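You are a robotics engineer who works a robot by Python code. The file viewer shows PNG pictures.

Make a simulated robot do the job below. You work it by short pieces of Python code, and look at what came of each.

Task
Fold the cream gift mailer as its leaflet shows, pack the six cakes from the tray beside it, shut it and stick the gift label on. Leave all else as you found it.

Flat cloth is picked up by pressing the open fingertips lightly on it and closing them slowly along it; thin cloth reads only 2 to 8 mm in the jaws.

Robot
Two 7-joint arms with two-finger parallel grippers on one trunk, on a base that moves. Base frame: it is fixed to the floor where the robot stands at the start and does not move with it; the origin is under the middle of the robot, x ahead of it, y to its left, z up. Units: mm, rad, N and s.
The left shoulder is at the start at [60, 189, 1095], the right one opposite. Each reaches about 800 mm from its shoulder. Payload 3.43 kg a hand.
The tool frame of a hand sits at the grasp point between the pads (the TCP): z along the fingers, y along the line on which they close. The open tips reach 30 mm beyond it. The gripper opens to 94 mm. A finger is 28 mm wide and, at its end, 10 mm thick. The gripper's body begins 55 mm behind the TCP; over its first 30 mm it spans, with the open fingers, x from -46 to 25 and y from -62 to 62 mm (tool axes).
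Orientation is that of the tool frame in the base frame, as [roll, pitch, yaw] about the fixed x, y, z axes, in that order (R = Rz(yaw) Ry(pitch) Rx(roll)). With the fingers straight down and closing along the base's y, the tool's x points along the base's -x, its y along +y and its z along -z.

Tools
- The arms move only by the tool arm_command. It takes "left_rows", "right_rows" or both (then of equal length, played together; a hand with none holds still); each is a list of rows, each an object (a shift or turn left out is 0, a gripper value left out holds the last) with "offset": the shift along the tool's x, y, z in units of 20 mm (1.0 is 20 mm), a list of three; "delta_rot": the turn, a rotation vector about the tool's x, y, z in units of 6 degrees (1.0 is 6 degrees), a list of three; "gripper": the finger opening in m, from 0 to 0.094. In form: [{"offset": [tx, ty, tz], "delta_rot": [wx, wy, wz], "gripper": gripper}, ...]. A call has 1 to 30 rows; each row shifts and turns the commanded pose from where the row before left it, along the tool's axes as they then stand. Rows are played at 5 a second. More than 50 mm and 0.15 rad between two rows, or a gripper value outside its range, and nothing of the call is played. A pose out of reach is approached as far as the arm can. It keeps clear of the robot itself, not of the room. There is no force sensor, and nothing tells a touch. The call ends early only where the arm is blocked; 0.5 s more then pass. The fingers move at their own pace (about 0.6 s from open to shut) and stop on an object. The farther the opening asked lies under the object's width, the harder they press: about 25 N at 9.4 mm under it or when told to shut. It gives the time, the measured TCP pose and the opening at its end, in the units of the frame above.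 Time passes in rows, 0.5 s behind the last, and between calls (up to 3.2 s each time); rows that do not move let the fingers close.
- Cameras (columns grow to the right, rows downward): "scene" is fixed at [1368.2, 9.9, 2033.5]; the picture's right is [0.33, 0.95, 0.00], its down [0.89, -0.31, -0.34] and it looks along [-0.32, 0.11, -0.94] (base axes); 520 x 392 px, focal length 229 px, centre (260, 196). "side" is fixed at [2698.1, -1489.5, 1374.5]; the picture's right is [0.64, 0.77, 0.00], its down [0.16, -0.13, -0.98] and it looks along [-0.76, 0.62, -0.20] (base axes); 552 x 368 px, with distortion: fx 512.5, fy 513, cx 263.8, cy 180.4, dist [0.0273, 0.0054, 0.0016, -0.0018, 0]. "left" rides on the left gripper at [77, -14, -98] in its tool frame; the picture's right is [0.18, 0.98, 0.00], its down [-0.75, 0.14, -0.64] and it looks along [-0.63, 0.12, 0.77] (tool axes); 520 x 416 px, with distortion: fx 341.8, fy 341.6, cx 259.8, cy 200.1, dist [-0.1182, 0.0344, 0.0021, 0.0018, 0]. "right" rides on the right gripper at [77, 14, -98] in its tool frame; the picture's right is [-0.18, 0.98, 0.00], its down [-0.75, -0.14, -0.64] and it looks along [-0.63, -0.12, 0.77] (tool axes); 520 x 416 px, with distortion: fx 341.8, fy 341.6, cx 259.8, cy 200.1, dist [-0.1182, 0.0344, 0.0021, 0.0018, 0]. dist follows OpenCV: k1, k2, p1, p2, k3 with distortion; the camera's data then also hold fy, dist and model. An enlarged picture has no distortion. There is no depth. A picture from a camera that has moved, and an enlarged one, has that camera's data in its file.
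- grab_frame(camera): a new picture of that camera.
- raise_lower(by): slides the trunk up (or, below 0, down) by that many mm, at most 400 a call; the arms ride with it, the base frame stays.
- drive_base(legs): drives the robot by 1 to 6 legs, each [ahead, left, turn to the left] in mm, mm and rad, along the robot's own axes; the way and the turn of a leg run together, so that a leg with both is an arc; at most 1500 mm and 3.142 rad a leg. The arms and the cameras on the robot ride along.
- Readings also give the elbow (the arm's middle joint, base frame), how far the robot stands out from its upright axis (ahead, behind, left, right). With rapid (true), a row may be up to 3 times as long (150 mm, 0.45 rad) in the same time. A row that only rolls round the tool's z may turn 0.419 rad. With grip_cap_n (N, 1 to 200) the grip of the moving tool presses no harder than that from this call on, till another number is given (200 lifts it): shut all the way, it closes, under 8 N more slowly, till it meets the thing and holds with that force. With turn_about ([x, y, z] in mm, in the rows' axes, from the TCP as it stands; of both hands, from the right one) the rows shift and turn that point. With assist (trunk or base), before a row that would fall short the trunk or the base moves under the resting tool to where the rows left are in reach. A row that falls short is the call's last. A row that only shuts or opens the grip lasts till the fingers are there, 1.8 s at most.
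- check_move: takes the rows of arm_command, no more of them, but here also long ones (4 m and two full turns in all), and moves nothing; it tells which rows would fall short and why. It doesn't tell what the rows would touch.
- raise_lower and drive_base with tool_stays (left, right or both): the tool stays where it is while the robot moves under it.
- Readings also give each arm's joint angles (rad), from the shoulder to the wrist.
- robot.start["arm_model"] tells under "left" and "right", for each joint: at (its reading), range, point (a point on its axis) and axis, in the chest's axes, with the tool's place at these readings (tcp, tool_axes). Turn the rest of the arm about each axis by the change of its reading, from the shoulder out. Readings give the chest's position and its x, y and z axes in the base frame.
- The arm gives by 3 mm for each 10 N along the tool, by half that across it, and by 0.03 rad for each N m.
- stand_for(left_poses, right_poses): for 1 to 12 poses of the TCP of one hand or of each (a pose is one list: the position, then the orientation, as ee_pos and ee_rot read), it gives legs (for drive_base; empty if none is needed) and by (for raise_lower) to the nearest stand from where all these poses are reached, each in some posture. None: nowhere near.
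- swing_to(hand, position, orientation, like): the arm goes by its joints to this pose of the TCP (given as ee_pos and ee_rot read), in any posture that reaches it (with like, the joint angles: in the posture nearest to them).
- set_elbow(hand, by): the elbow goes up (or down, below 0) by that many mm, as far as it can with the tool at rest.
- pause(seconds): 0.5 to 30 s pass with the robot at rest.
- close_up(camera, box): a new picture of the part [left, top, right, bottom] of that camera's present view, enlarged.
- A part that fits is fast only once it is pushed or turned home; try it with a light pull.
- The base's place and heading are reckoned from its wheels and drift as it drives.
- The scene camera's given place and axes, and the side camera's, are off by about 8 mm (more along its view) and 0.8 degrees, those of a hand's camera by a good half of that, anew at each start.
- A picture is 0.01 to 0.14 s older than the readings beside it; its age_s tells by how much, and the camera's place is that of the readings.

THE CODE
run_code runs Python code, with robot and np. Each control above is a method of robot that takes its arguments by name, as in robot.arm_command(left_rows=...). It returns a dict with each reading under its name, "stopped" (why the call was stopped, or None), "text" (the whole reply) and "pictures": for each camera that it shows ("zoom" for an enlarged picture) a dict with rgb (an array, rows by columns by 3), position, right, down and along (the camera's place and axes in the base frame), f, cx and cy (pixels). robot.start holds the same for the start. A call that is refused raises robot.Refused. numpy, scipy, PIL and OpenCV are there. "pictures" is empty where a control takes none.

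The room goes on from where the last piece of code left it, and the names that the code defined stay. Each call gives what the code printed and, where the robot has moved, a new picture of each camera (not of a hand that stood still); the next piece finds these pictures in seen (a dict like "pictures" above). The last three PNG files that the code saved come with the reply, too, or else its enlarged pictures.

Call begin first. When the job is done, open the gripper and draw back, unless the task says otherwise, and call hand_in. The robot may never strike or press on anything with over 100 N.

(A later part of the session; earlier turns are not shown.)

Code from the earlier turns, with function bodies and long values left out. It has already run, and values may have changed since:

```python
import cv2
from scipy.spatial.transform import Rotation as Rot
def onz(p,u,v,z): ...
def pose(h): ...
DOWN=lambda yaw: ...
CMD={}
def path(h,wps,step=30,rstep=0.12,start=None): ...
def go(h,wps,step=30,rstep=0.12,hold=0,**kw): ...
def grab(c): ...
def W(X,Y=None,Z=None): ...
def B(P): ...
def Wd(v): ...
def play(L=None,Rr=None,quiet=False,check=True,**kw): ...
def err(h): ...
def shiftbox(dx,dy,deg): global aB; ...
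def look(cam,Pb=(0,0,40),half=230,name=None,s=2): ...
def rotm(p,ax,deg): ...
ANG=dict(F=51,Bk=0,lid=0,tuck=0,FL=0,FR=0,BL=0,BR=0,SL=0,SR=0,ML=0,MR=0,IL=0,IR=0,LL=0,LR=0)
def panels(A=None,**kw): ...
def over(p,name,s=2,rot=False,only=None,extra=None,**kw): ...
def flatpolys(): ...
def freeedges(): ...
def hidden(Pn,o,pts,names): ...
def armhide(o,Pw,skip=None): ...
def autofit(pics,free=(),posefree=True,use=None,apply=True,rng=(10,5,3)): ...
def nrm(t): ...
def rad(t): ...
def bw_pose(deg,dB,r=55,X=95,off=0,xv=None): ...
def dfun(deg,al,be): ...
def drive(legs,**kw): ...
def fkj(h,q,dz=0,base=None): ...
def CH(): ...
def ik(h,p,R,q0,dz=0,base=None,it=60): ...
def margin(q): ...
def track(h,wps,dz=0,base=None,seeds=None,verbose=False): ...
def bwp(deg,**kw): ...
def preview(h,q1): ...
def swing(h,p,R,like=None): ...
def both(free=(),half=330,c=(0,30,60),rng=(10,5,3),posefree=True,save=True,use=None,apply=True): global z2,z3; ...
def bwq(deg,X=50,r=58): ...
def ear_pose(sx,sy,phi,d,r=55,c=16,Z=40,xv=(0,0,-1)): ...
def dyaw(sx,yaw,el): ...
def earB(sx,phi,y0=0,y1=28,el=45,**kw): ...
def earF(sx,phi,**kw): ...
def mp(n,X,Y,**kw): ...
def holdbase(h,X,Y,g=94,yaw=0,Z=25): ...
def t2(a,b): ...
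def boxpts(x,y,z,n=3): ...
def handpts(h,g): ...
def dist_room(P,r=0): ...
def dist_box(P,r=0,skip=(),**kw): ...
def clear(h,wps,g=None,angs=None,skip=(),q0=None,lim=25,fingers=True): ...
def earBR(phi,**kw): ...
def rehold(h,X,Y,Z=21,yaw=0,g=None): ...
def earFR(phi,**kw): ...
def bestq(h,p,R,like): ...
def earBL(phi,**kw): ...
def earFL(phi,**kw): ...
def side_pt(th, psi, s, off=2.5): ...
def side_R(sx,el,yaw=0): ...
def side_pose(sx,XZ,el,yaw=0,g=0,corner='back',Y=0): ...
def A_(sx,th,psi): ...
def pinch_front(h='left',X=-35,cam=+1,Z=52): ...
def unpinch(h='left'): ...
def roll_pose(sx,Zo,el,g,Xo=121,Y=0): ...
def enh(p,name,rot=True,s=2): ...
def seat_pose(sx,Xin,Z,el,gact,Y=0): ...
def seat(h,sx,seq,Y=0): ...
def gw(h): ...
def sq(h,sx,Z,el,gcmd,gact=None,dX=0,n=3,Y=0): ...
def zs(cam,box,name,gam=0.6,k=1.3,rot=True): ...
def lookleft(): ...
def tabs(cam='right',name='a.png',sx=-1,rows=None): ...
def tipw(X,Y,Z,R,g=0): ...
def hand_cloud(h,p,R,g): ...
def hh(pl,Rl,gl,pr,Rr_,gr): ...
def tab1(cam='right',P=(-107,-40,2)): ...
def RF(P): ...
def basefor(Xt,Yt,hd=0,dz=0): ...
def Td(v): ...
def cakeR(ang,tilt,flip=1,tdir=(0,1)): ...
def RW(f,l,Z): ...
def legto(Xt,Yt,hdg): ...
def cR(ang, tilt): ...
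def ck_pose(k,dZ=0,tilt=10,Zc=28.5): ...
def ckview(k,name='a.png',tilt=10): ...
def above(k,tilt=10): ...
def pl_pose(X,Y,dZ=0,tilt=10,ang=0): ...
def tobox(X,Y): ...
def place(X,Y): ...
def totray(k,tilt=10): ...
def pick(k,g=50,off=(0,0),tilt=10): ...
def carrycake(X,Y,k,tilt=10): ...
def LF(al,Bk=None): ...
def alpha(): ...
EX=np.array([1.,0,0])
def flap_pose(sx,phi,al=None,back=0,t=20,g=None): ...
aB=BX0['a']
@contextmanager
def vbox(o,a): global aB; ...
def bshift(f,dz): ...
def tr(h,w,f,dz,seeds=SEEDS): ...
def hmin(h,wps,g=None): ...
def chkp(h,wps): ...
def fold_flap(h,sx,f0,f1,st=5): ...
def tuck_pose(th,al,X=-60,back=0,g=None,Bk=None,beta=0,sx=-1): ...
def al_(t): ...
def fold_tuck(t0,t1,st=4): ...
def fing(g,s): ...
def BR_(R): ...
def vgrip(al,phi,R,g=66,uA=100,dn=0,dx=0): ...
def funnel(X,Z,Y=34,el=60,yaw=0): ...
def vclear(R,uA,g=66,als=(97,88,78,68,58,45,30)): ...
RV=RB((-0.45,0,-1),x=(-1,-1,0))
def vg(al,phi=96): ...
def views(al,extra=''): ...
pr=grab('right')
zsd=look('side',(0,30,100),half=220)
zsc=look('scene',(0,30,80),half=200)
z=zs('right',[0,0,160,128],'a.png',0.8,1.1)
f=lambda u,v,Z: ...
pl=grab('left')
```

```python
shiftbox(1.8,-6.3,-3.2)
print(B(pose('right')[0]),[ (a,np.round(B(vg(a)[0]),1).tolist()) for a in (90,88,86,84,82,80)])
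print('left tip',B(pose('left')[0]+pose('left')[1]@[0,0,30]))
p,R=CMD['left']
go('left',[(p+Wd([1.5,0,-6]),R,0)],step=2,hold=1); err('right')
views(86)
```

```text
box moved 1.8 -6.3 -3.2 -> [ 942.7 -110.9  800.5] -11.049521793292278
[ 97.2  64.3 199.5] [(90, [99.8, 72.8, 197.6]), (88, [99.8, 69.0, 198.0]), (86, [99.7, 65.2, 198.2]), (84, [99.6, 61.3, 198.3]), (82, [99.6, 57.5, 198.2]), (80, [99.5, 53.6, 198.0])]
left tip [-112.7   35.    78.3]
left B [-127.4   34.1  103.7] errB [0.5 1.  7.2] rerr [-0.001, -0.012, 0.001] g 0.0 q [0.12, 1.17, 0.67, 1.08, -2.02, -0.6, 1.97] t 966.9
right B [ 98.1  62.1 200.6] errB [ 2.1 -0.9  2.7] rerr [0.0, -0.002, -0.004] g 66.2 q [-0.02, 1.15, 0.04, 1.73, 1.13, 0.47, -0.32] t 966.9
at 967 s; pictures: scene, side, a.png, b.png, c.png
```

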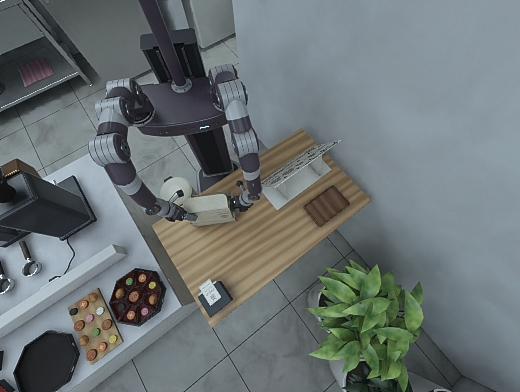

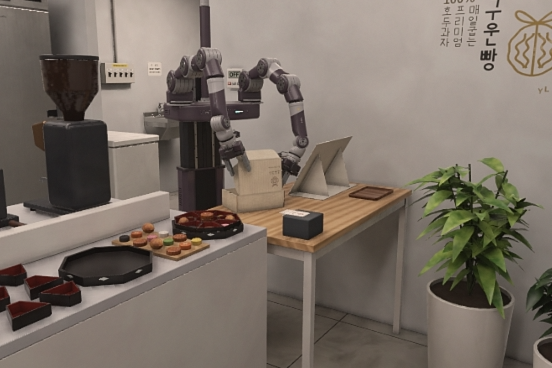

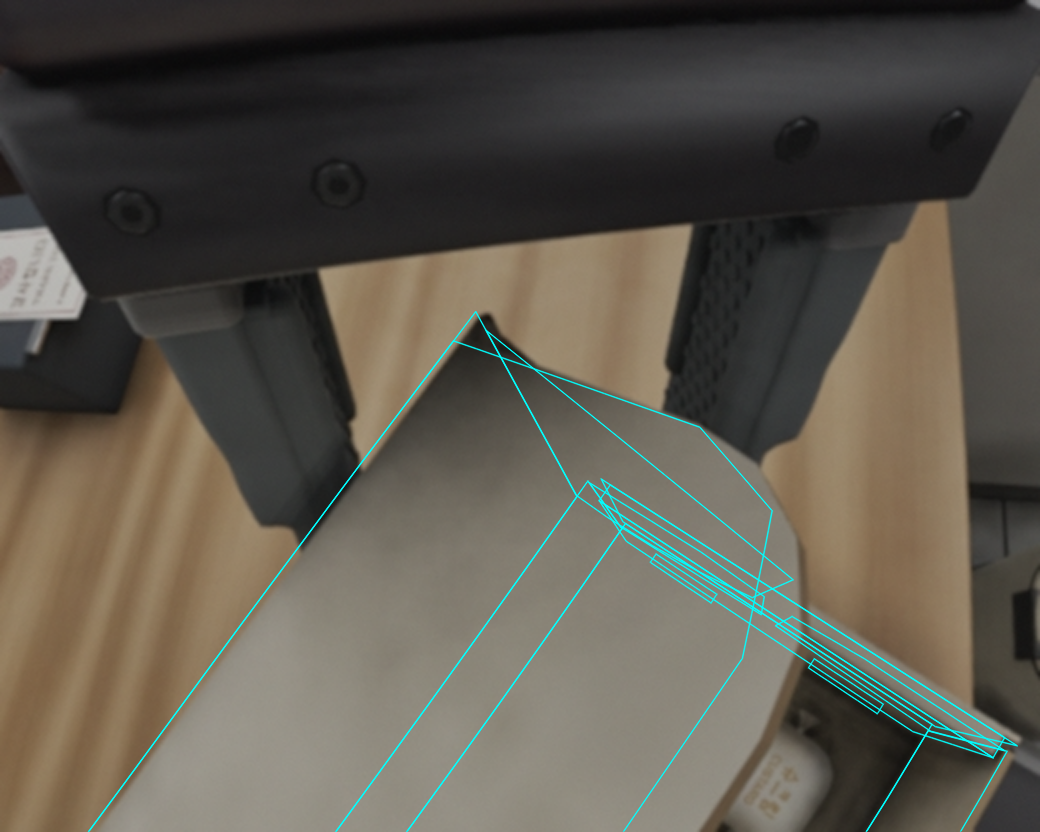

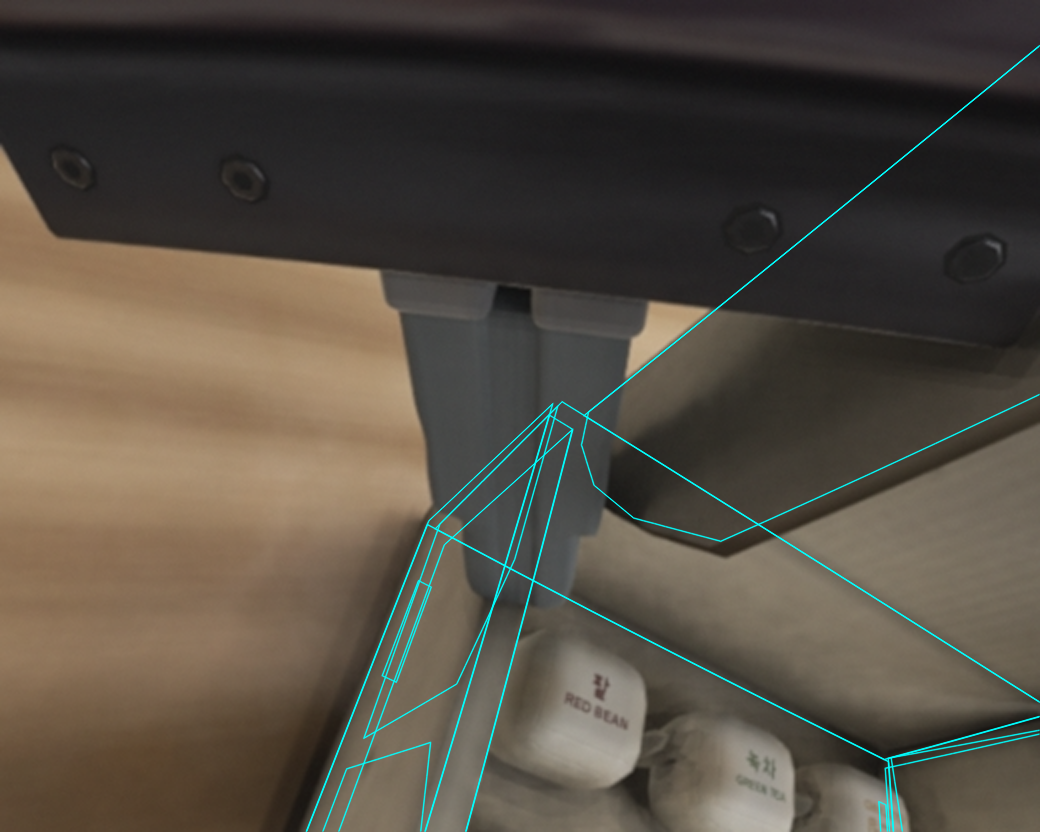

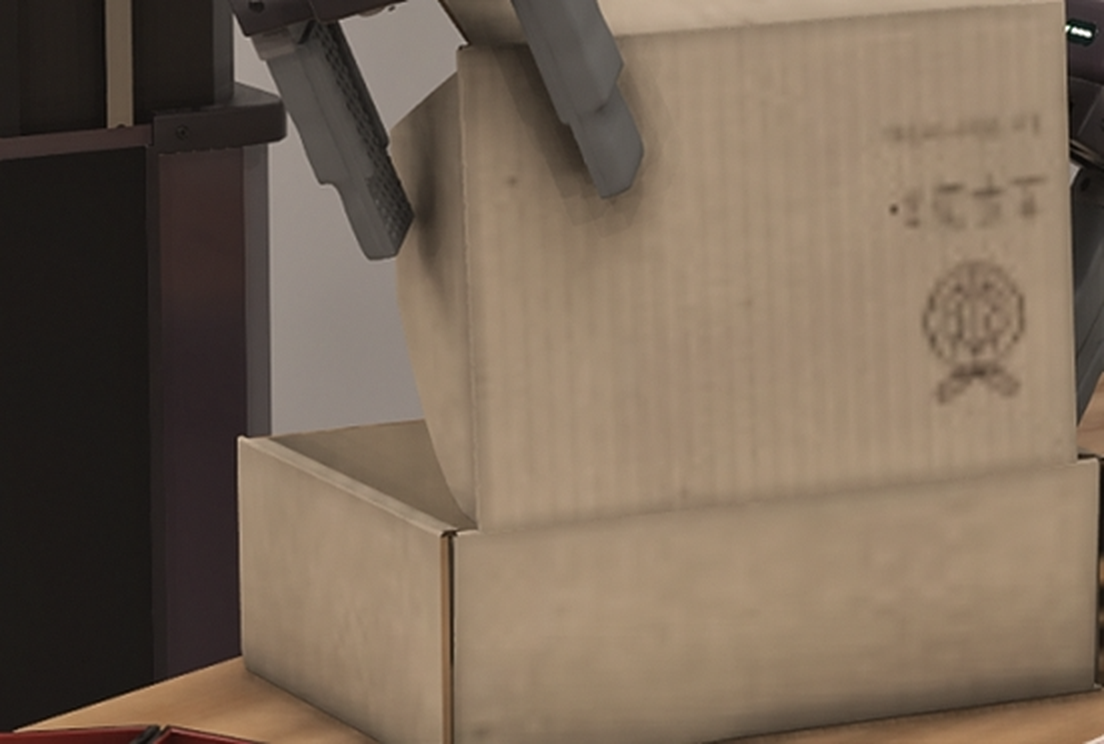

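```python
from matplotlib.path import Path as _P
def flap_poly():
    H,u,w=LF(alpha()); P=panels(LL=90)['LL'][1]-H
    return np.c_[P@u,P@w].astype(np.float32)
FP=flap_poly(); print(np.round(FP,1).tolist())
def dense_f(g,s):
    P=[[x,s*(g/2+(10 if z<26 else 8)),z] for z in np.linspace(0,30,16) for x in np.linspace(-14,14,8)]
    P+=[[x,s*(g/2+15.5),z] for z in np.linspace(-55,0,20) for x in np.linspace(-14,14,8)]
    return np.array(P)
pL,RL=pose('left'); print(BR_(RL))
sI=np.sign(BR_(RL)[0,1])
def needphi(al,g,p=None):
    p=(pL if p is None else p)+RL@[0,sI*g/2,0]
    Q=B(p+dense_f(g,sI)@RL.T); H,u,w=LF(al); D=Q-H+106*EX
    best=0
    for q in D:
        d=np.hypot(q[0]+1.5,q@w)
        if cv2.pointPolygonTest(FP,(float(q@u),float(d)),False)>=0 and q@w>0: best=max(best,90+np.degrees(np.arctan2(q[0]+1.5,q@w)))
    return round(best,1)
for g in (0,4,8): print(g,[(a,needphi(a,g)) for a in (86,84,82,80,78,76,74,72,70,66,60,50)])
```

```text
[[2.0, 0.0], [6.0, 14.0], [21.0, 34.0], [41.0, 51.0], [65.0, 65.0], [118.0, 65.0], [141.0, 0.0]]
[[ 0.1 -0.9  0.5]
 [-1.  -0.1  0. ]
 [ 0.  -0.5 -0.9]]
0 [(86, np.float64(84.6)), (84, np.float64(86.4)), (82, np.float64(88.3)), (80, np.float64(90.3)), (78, np.float64(90.6)), (76, np.float64(90.7)), (74, np.float64(91.0)), (72, np.float64(91.3)), (70, np.float64(93.1)), (66, np.float64(93.3)), (60, np.float64(93.6)), (50, np.float64(94.2))]
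4 [(86, np.float64(94.8)), (84, np.float64(94.9)), (82, np.float64(96.9)), (80, np.float64(97.1)), (78, np.float64(97.3)), (76, np.float64(97.9)), (74, np.float64(100.0)), (72, np.float64(100.2)), (70, np.float64(100.4)), (66, np.float64(101.0)), (60, np.float64(102.0)), (50, np.float64(104.8))]
8 [(86, np.float64(103.0)), (84, np.float64(103.3)), (82, np.float64(103.7)), (80, np.float64(104.0)), (78, np.float64(104.6)), (76, np.float64(106.7)), (74, np.float64(107.0)), (72, np.float64(107.4)), (70, np.float64(107.9)), (66, np.float64(108.9)), (60, np.float64(110.9)), (50, np.float64(117.9))]
at 967 s; pictures: none, as the robot has not moved
```

```python
p,R=CMD['left']; FL0=(p.copy(),R.copy())
play(L=[(p+R@[0,sI*2,0],R,4)]*3)
def corner():
    z=zs('right',[0,0,160,128],'d.png',0.8,1.1); return z
def vg2(al,uA,phi=97):
    return vgrip(al,phi,RV,uA=uA)[0]
print(np.round(B(CMD['right'][0]),1),[np.round(B(vg2(a,u_)[0]),1).tolist() for a,u_ in ((84,105),(83,103),(82,101),(81,99),(80,97))])
views(85)
```

```text
left B [-128.    34.7  104.5] errB [-1.9  1.5  7. ] rerr [-0.006, -0.012, 0.001] g 1.6 q [0.12, 1.17, 0.66, 1.09, -2.03, -0.6, 1.98] t 967.6
[ 95.9  63.  197.9] [[98.9, 61.3, 198.3], [98.9, 59.6, 196.3], [98.8, 58.0, 194.2], [98.8, 56.5, 192.2], [98.8, 55.0, 190.1]]
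at 968 s; pictures: scene, side, a.png, b.png, c.png
```

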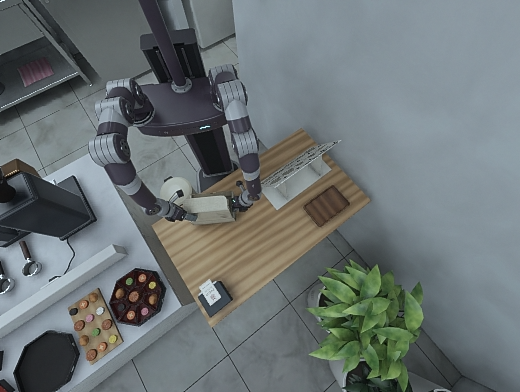

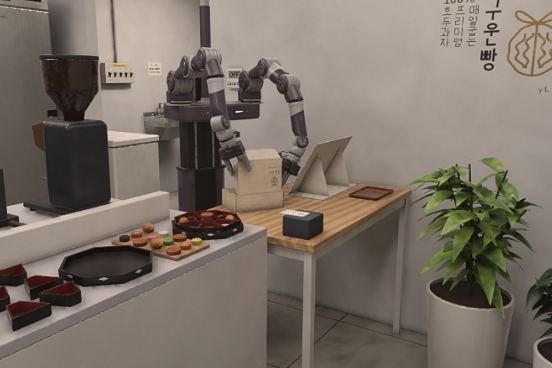

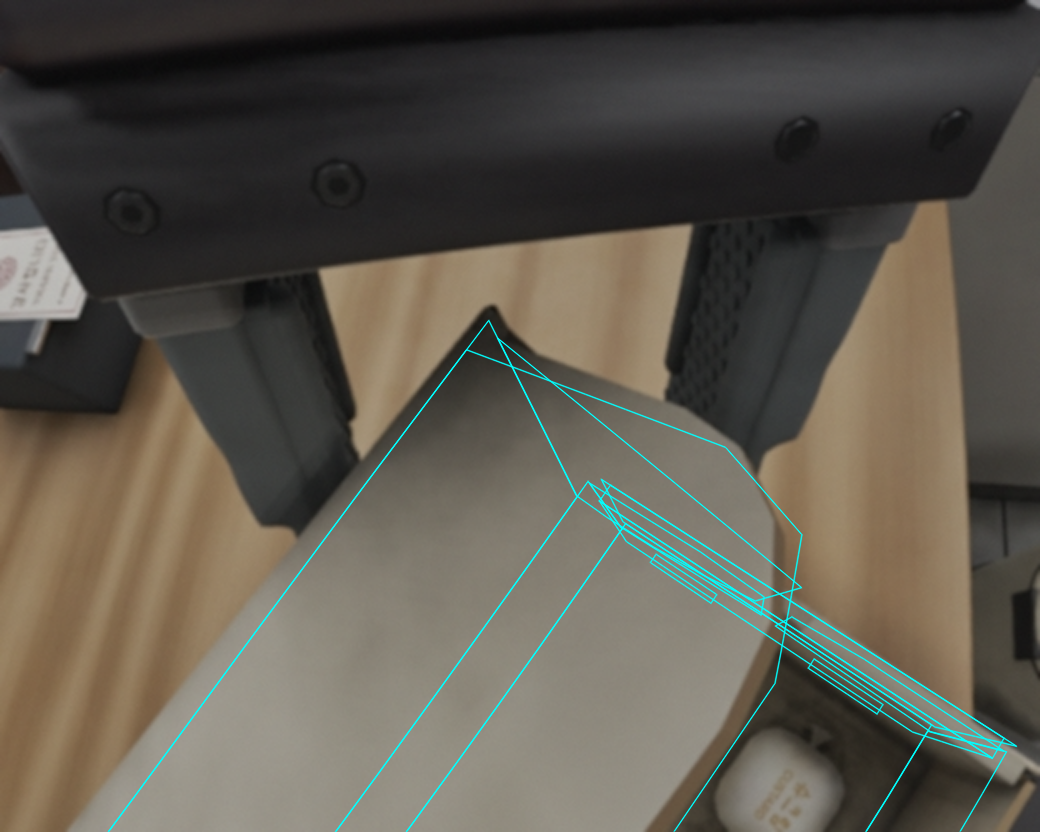

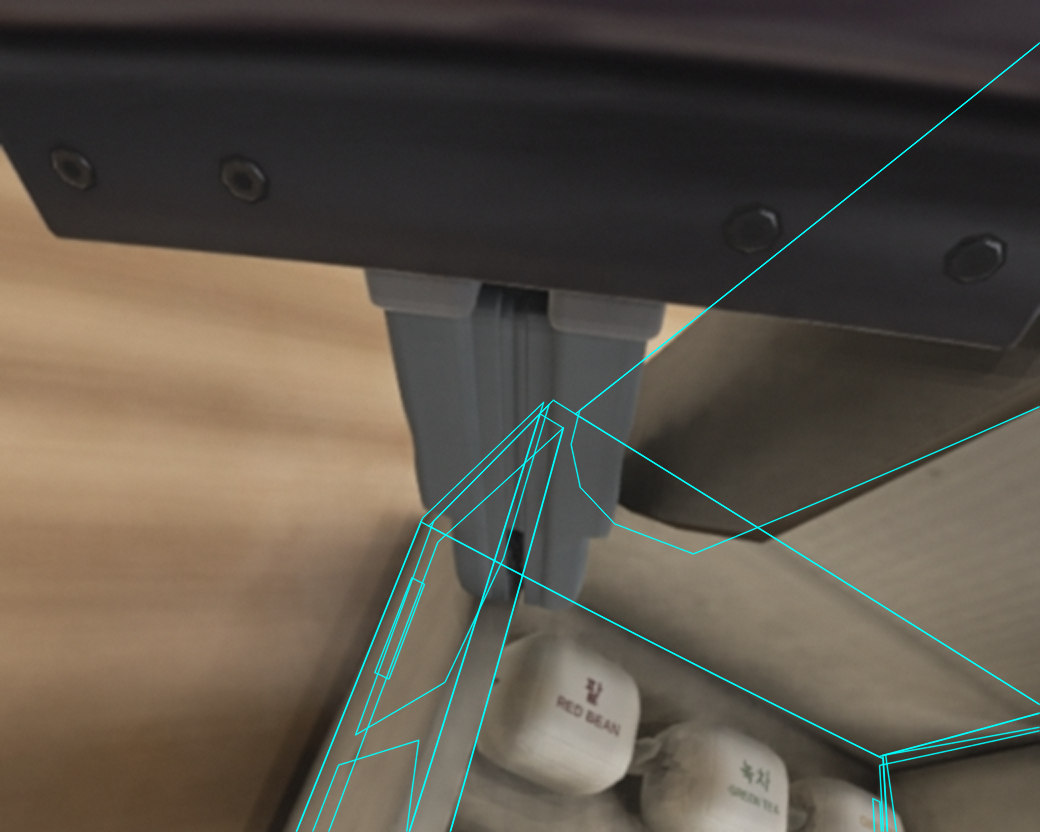

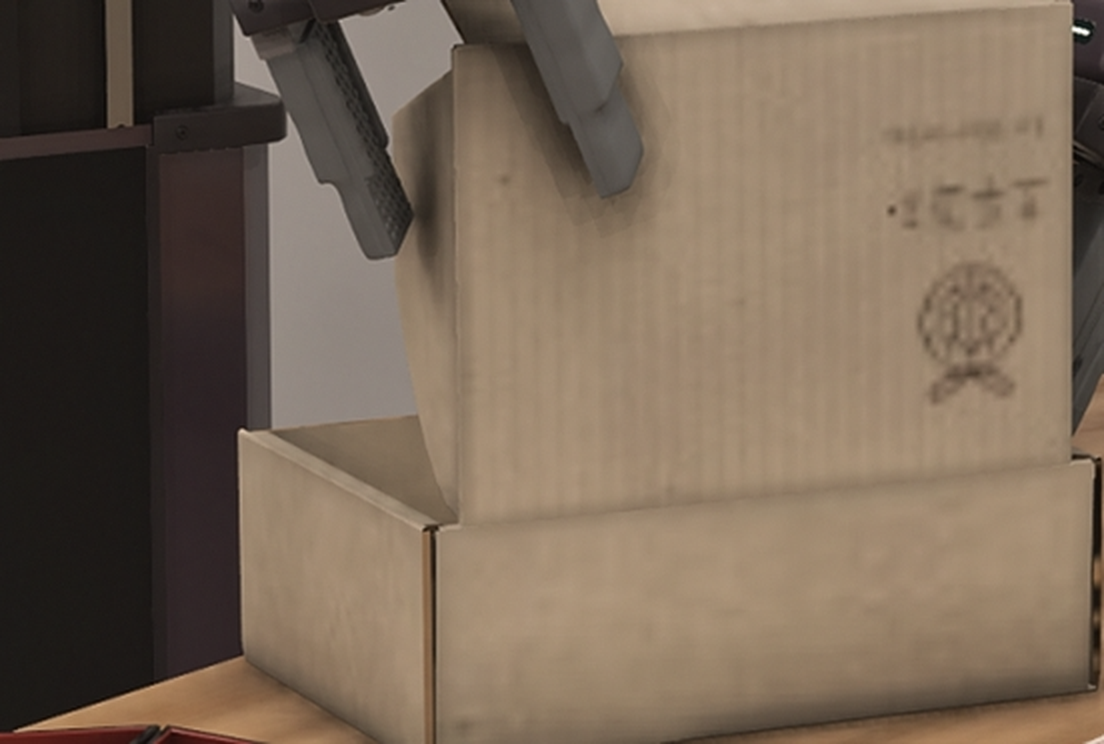

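```python
shiftbox(1.2,-4.0,-2.0)
p,R=CMD['right']
print(np.round(B(p),1),[np.round(B(vg2(a,105)[0]),1).tolist() for a in (88,92,96)])
play(Rr=[(p+Wd([0.5*i,3*i,0.2*i]),R,66) for i in range(1,6)]+[(p+Wd([2.5,15,1]),R,66)])
p,R=CMD['left']
go('left',[(p+Wd([-1.5,0,8]),R,4),(p+Wd([-8,0,18]),R,4)],step=3,hold=1)
views(93)
```

```text
box moved 1.2 -4.0 -2.0 -> [ 938.5 -111.3  800.5] -13.049521793292278
[ 92.3  70.2 197.9] [[98.1, 70.5, 198.0], [98.3, 78.1, 197.1], [98.8, 88.2, 195.5]]
right B [ 94.9  85.1 199.8] errB [ 0.  -0.1  0.9] rerr [-0.002, -0.003, -0.001] g 66.3 q [-0.02, 1.18, 0.01, 1.68, 1.03, 0.5, -0.22] t 969.5
left B [-137.    33.4  115.7] errB [-0.4  0.6  0.2] rerr [-0.002, -0.004, 0.002] g 3.6 q [0.13, 1.12, 0.68, 1.13, -2.03, -0.59, 1.96] t 971.1
at 971 s; pictures: scene, right, left, side, a.png, b.png, c.png
```

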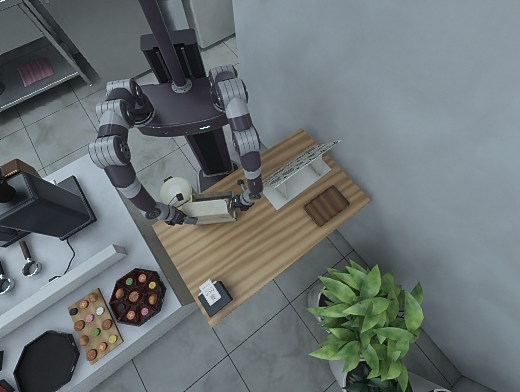

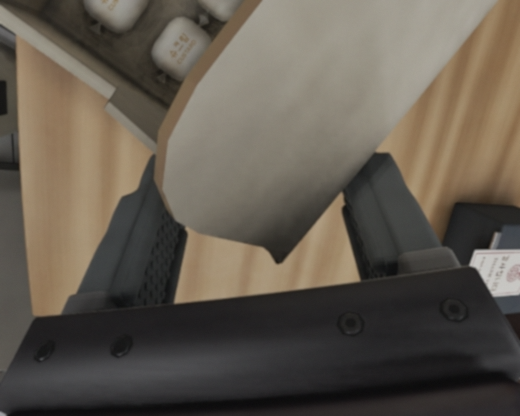

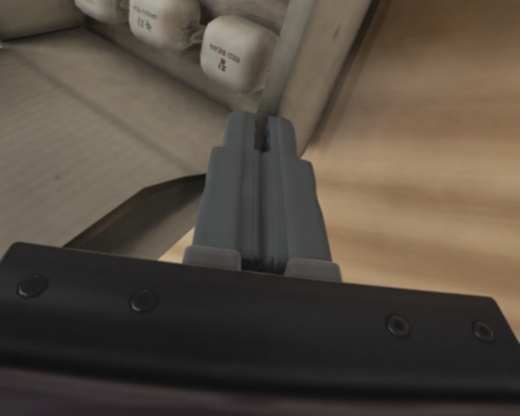

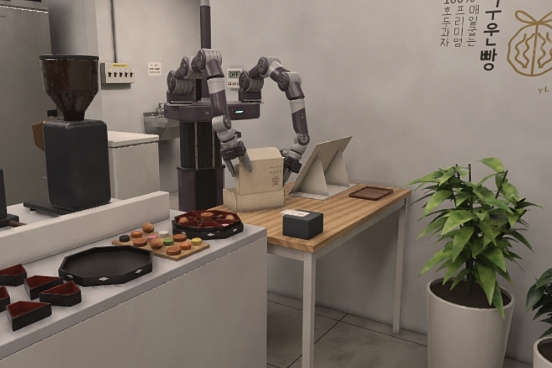

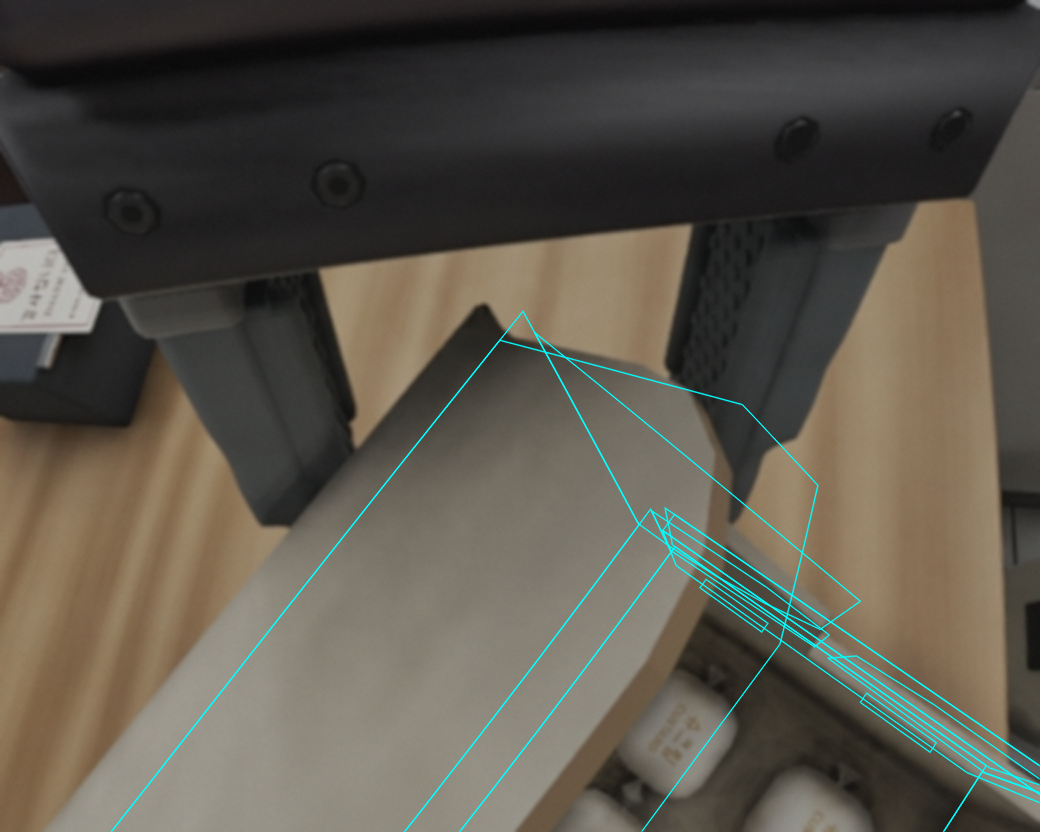

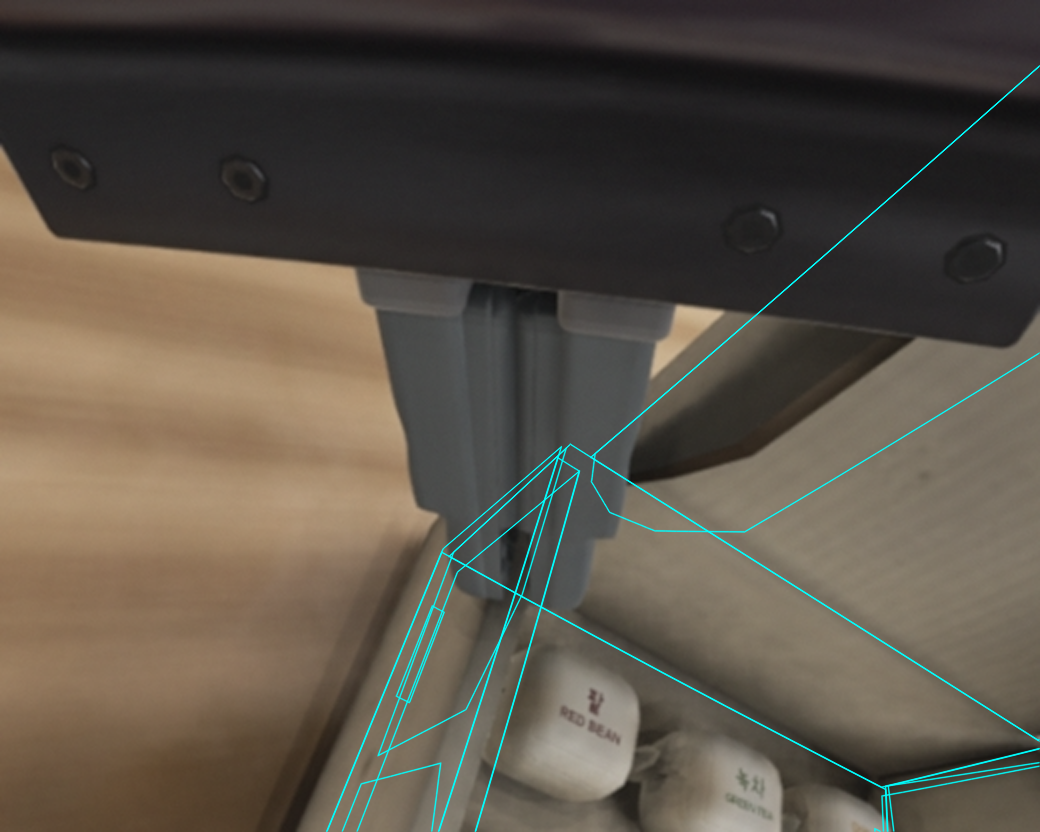

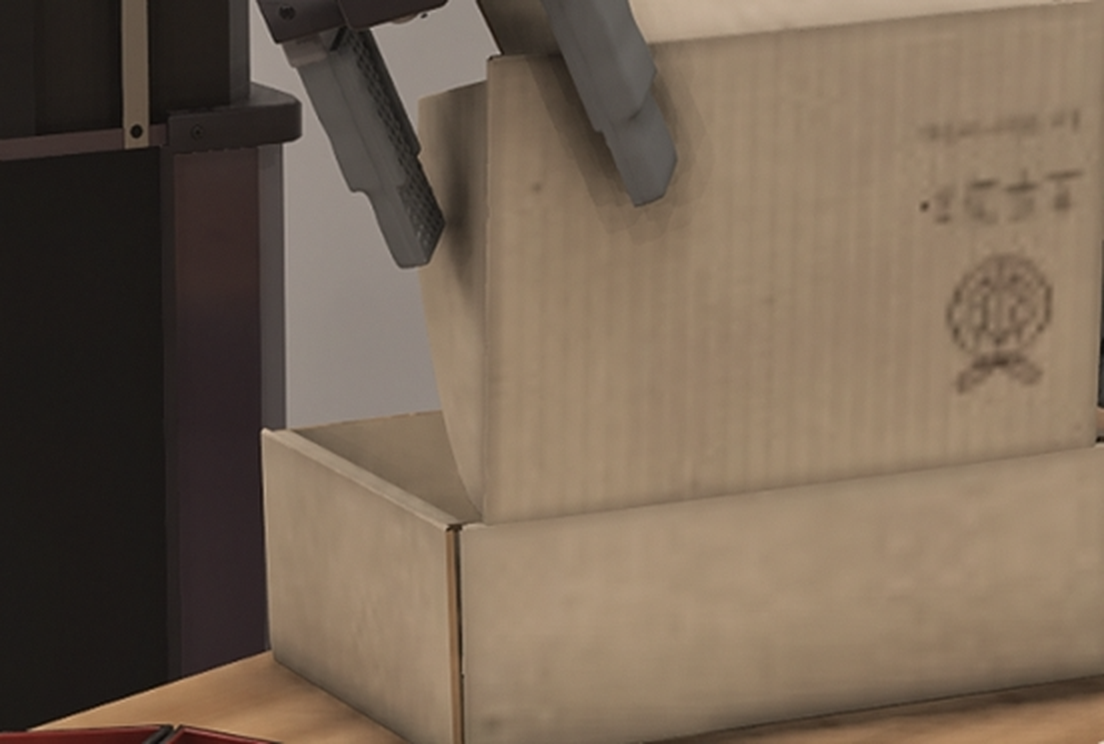

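```python
p,R=CMD['right']
play(Rr=[(p+Wd([3,2,0]),R,76),(p+Wd([7,4,0]),R,86),(p+Wd([10,6,0]),R,94),(p+Wd([10,6,0]),R,94)],quiet=True)
p,R=CMD['right']
pl_,Rl_=CMD['left']
play(Rr=path('right',[(p+Wd([25,0,40]),R,94),(p+Wd([45,0,100]),R,94)],20,0.1),L=path('left',[(pl_+Wd([-25,-5,35]),Rl_,4),(pl_+Wd([-40,-30,100]),Rl_,4)],20,0.1))
ANG.update(LL=68,LR=68,lid=0)
pr=grab('right'); pl=grab('left'); zsd=look('side',(0,30,100),half=220); zsc=look('scene',(0,30,80),half=200)
over(pr,'a.png',rot=True); over(pl,'b.png',rot=True); over(zsc,'c.png')
```

```text
left B [-177.1    2.9  214.3] errB [-0.6  0.1 -1.2] rerr [-0.001, -0.005, 0.002] g 4.1 q [0.26, 0.76, 0.7, 1.46, -2.14, -0.62, 1.95] t 974.8
right B [150.   91.5 299.8] errB [0.2 0.3 0.9] rerr [-0.004, 0.006, 0.0] g 94.0 q [0.12, 0.93, -0.04, 1.83, 0.77, 0.63, -0.06] t 974.8
at 975 s; pictures: scene, right, left, side, a.png, b.png, c.png
```

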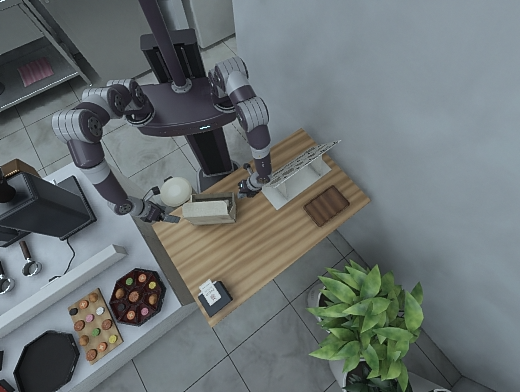

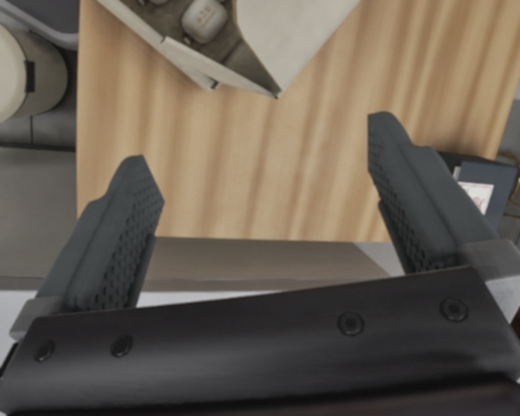

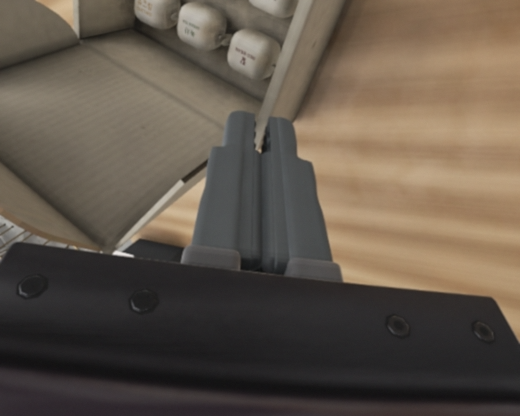

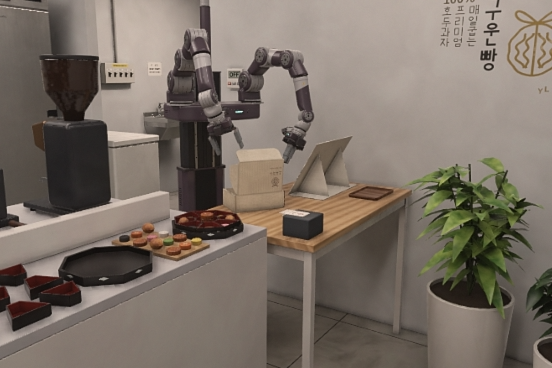

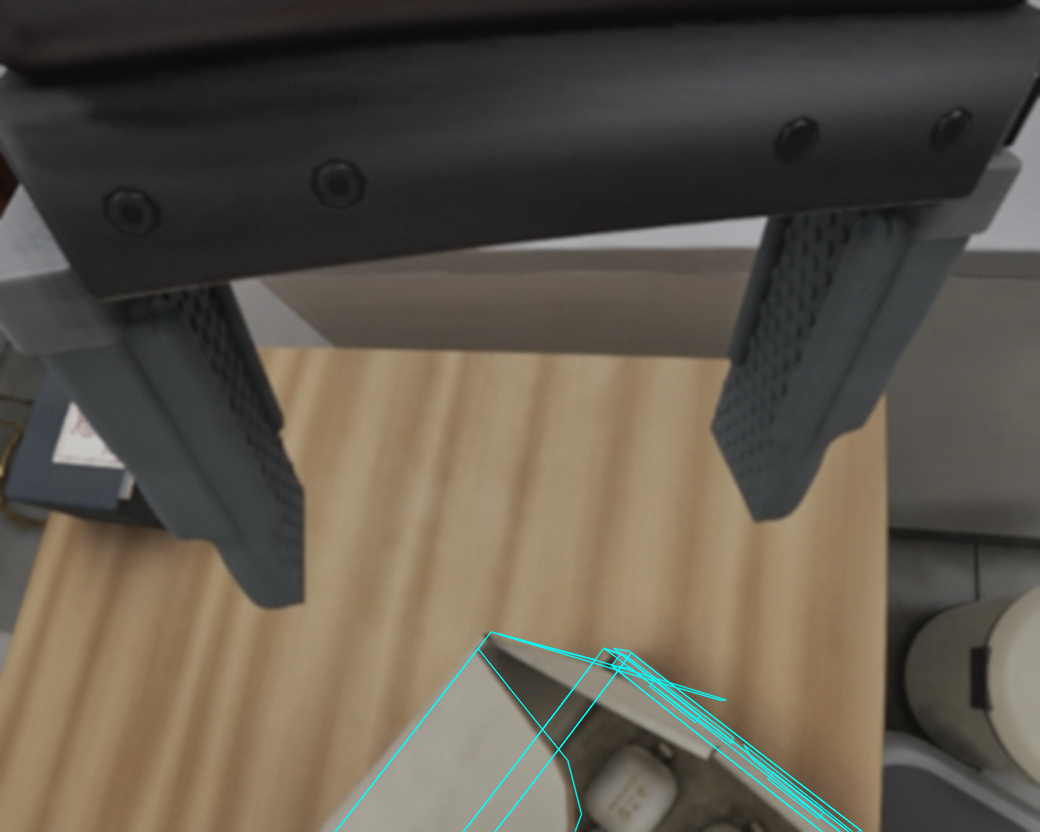

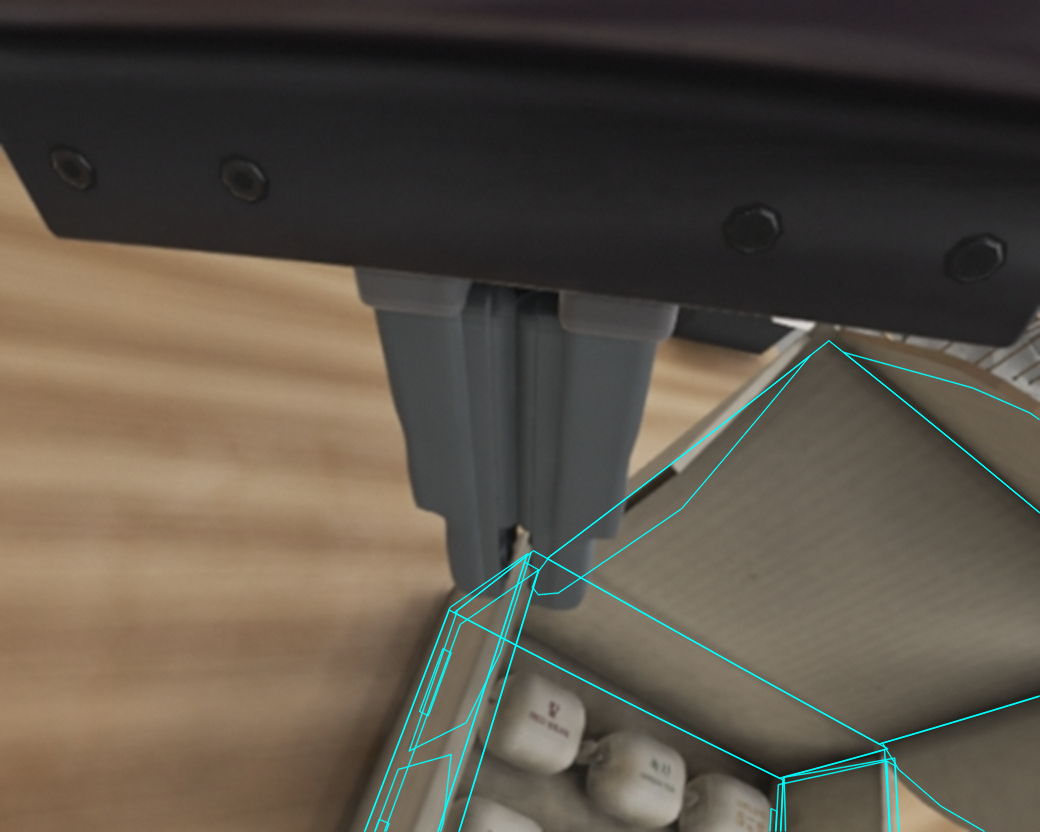

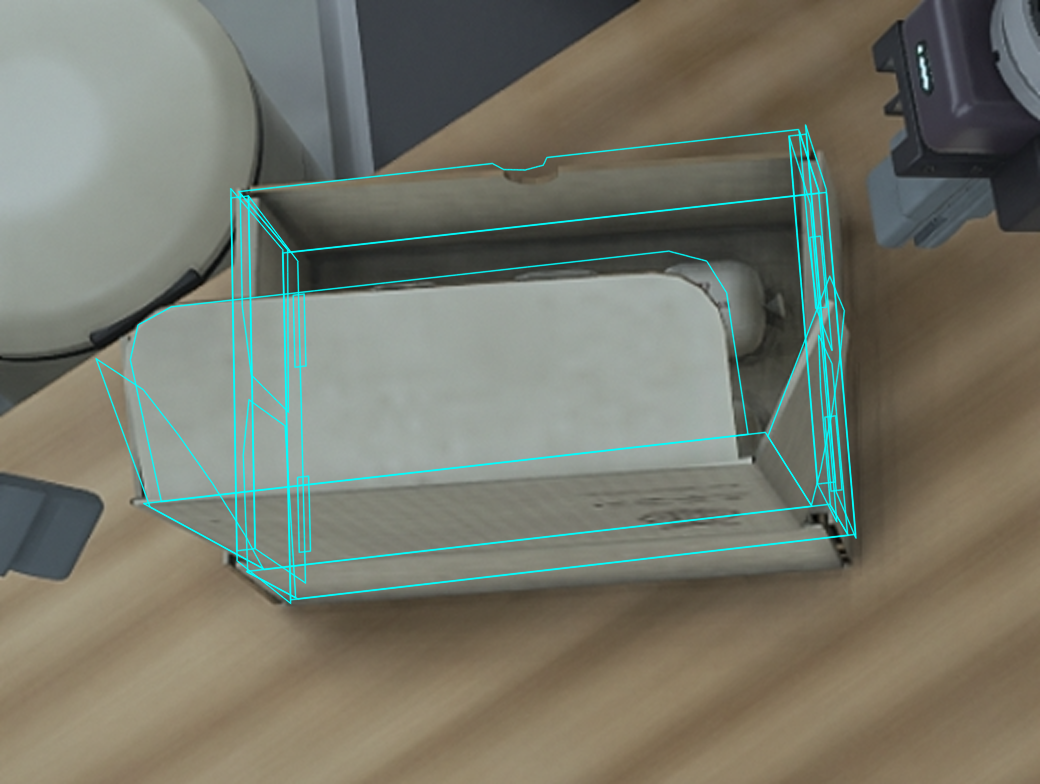

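```python
shiftbox(1.5,4,-3.0); ANG.update(LR=84,LL=72)
autofit([(zsd,'side'),(zsc,'scene')],free=('lid','LL','tuck','Bk'),apply=False)
autofit([(pr,'right'),(pl,'left')],free=('lid','LL','LR','tuck','Bk'),apply=False)
over(pr,'a.png',rot=True); over(pl,'b.png',rot=True); over(zsd,'c.png')
```

```text
box moved 1.5 4 -3.0 -> [ 942.1 -113.6  800.5] -16.04952179329228
Traceback (most recent call last):
  File "code194", line 3, in <module>
    autofit([(zsd,'side'),(zsc,'scene')],free=('lid','LL','tuck','Bk'),apply=False)
    ~~~~~~~^^^^^^^^^^^^^^^^^^^^^^^^^^^^^^^^^^^^^^^^^^^^^^^^^^^^^^^^^^^^^^^^^^^^^^^^
  File "code41", line 62, in autofit
    ok&=~hidden(P,B(p['position']),q,names)&~armhide(p['position'],Pw,cam)
         ~~~~~~^^^^^^^^^^^^^^^^^^^^^^^^^^^^
  File "code41", line 28, in hidden
    c=FP[n].astype(np.float32)
      ~~^^^
IndexError: only integers, slices (`:`), ellipsis (`...`), numpy.newaxis (`None`) and integer or boolean arrays are valid indices
at 975 s; pictures: none, as the robot has not moved
```

```python
FLP=FP.copy()
FP={n:v[1][:,:2] for n,v in panels(A={k:0 for k in ANG}).items()}
autofit([(zsd,'side'),(zsc,'scene')],free=('lid','LL','tuck','Bk'),apply=False)
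autofit([(pr,'right'),(pl,'left')],free=('lid','LL','LR','tuck','Bk'),apply=False)
over(pr,'a.png',rot=True); over(pl,'b.png',rot=True); over(zsd,'c.png')
```

```text
autofit [-1.2  0.3  0.4] {'lid': -8.6, 'LL': 79.1, 'tuck': 53.2, 'Bk': 92.2} n [75, 136] med 0.54
autofit [-9.9  5.4 -1. ] {'lid': -0.1, 'LL': 73.9, 'LR': 77.4, 'tuck': 53.6, 'Bk': 87.3} n [42, 38] med 0.39
at 975 s; pictures: a.png, b.png, c.png
```

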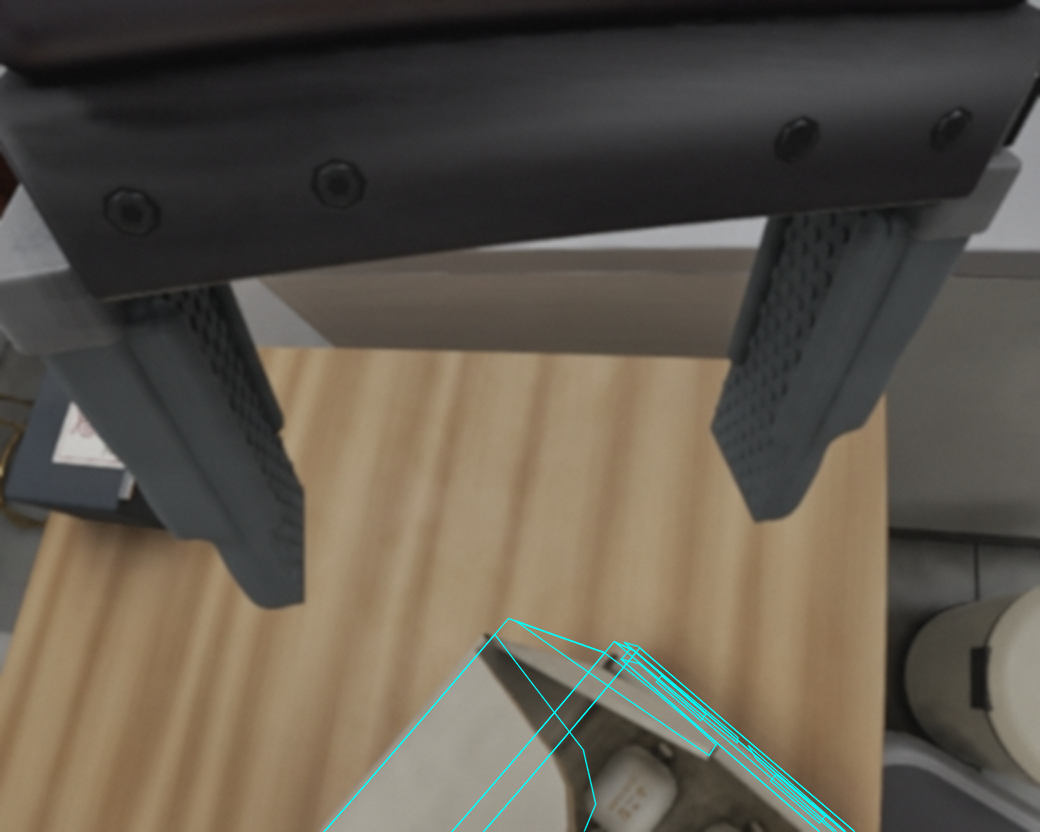

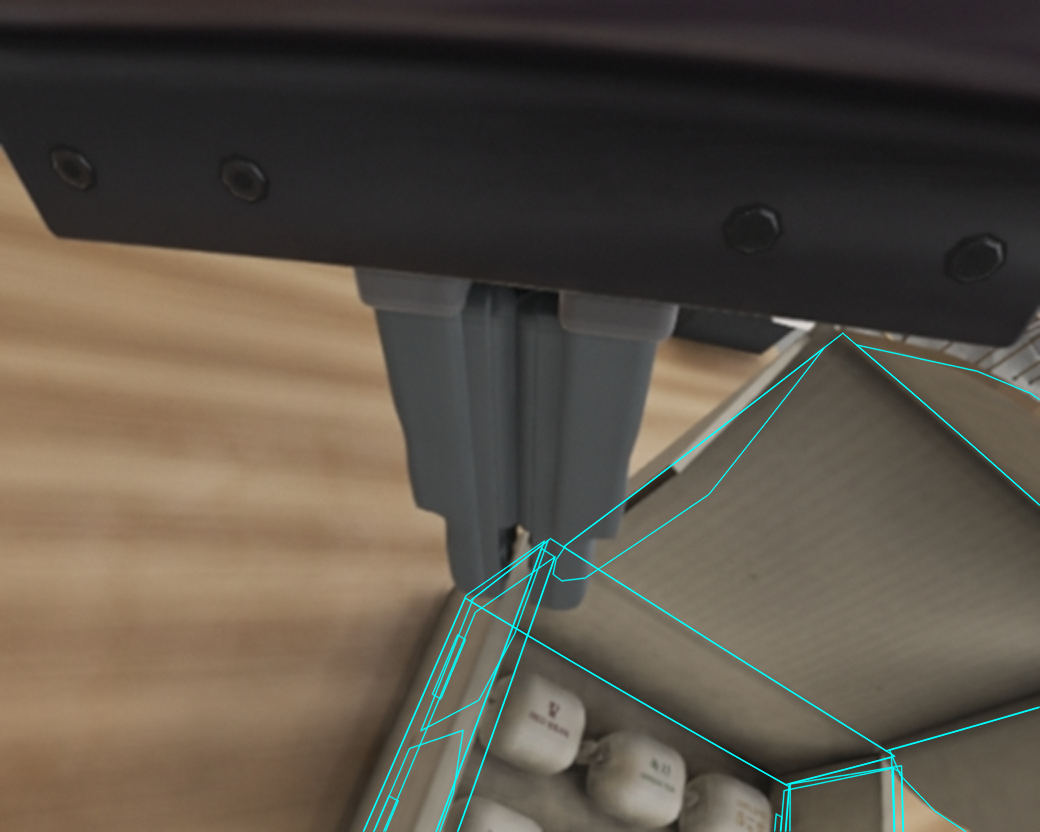

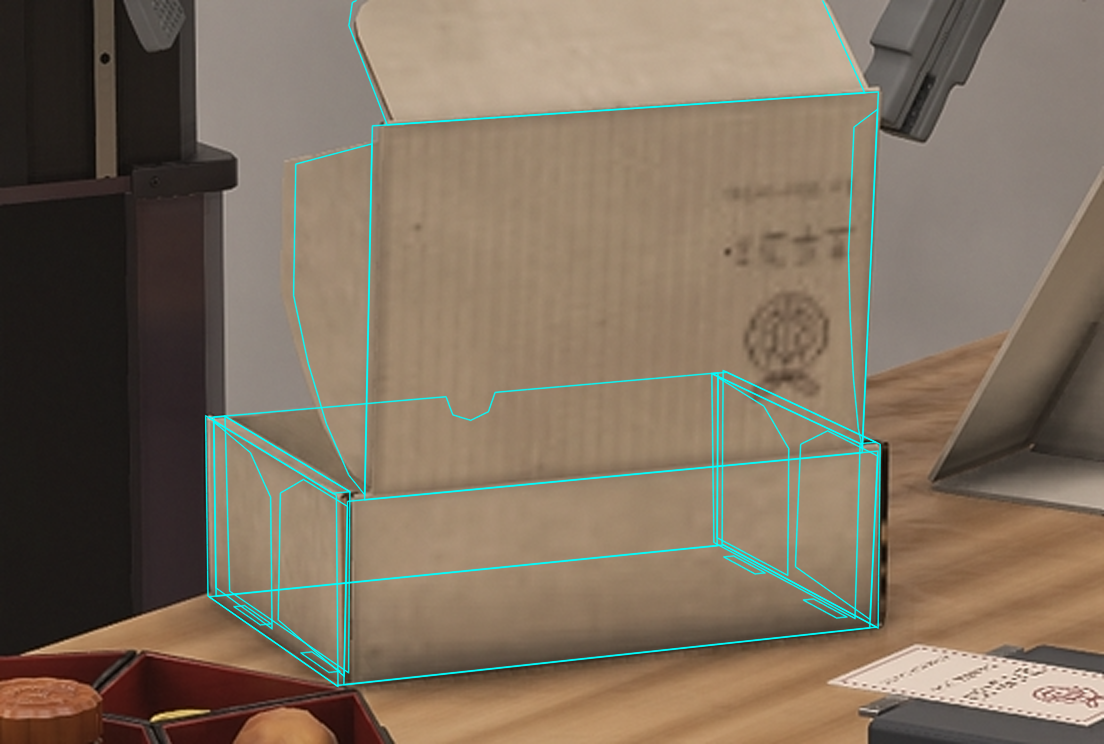

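```python
shiftbox(-7,3,-0.3); ANG.update(LL=74,LR=77,tuck=54,Bk=87,lid=-1)
A0=-0.137
RVB=Rot.from_rotvec([0,0,-(A0-np.pi/2)]).as_matrix()@RV
print(np.round(RVB,2), np.round(BR_(RV),2))
for h,X in (('left',-35),('right',35)):
    for cam in (1,-1):
        print(h,cam,tr(h,[(W(X,-75.5,135),DOWN(aB+cam*np.pi/2)),(W(X,-75.5,52),DOWN(aB+cam*np.pi/2))],0,0))
```

```text
box moved -7 3 -0.3 -> [ 946.9 -107.8  800.5] -16.34952179329228
[[-0.6 -0.7 -0.4]
 [-0.7  0.7  0. ]
 [ 0.3  0.3 -0.9]] [[-0.5 -0.8 -0.4]
 [-0.8  0.6 -0.1]
 [ 0.3  0.3 -0.9]]
left 1 (np.float64(0.1), 0.95, [-0.5, 0.8, 0.9, 1.4, -0.0, 0.0, 1.9], [-0.5, 1.1, 0.9, 1.2, 0.1, -0.0, 1.7])
left -1 (np.float64(0.0), 0.96, [-0.5, 0.8, 0.9, 1.5, -0.2, 0.0, -1.1], [-0.5, 1.1, 0.9, 1.1, -0.2, 0.0, -1.1])
right 1 (np.float64(0.0), 0.96, [-0.6, 0.9, 0.7, 1.5, -0.2, -0.0, -0.7], [-0.6, 1.1, 0.8, 1.2, -0.1, -0.0, -0.7])
right -1 (np.float64(0.0), 0.96, [-0.6, 0.9, 0.7, 1.5, 0.4, 0.0, 1.9], [-0.6, 1.1, 0.8, 1.2, 0.6, 0.0, 1.7])
at 975 s; pictures: none, as the robot has not moved
```

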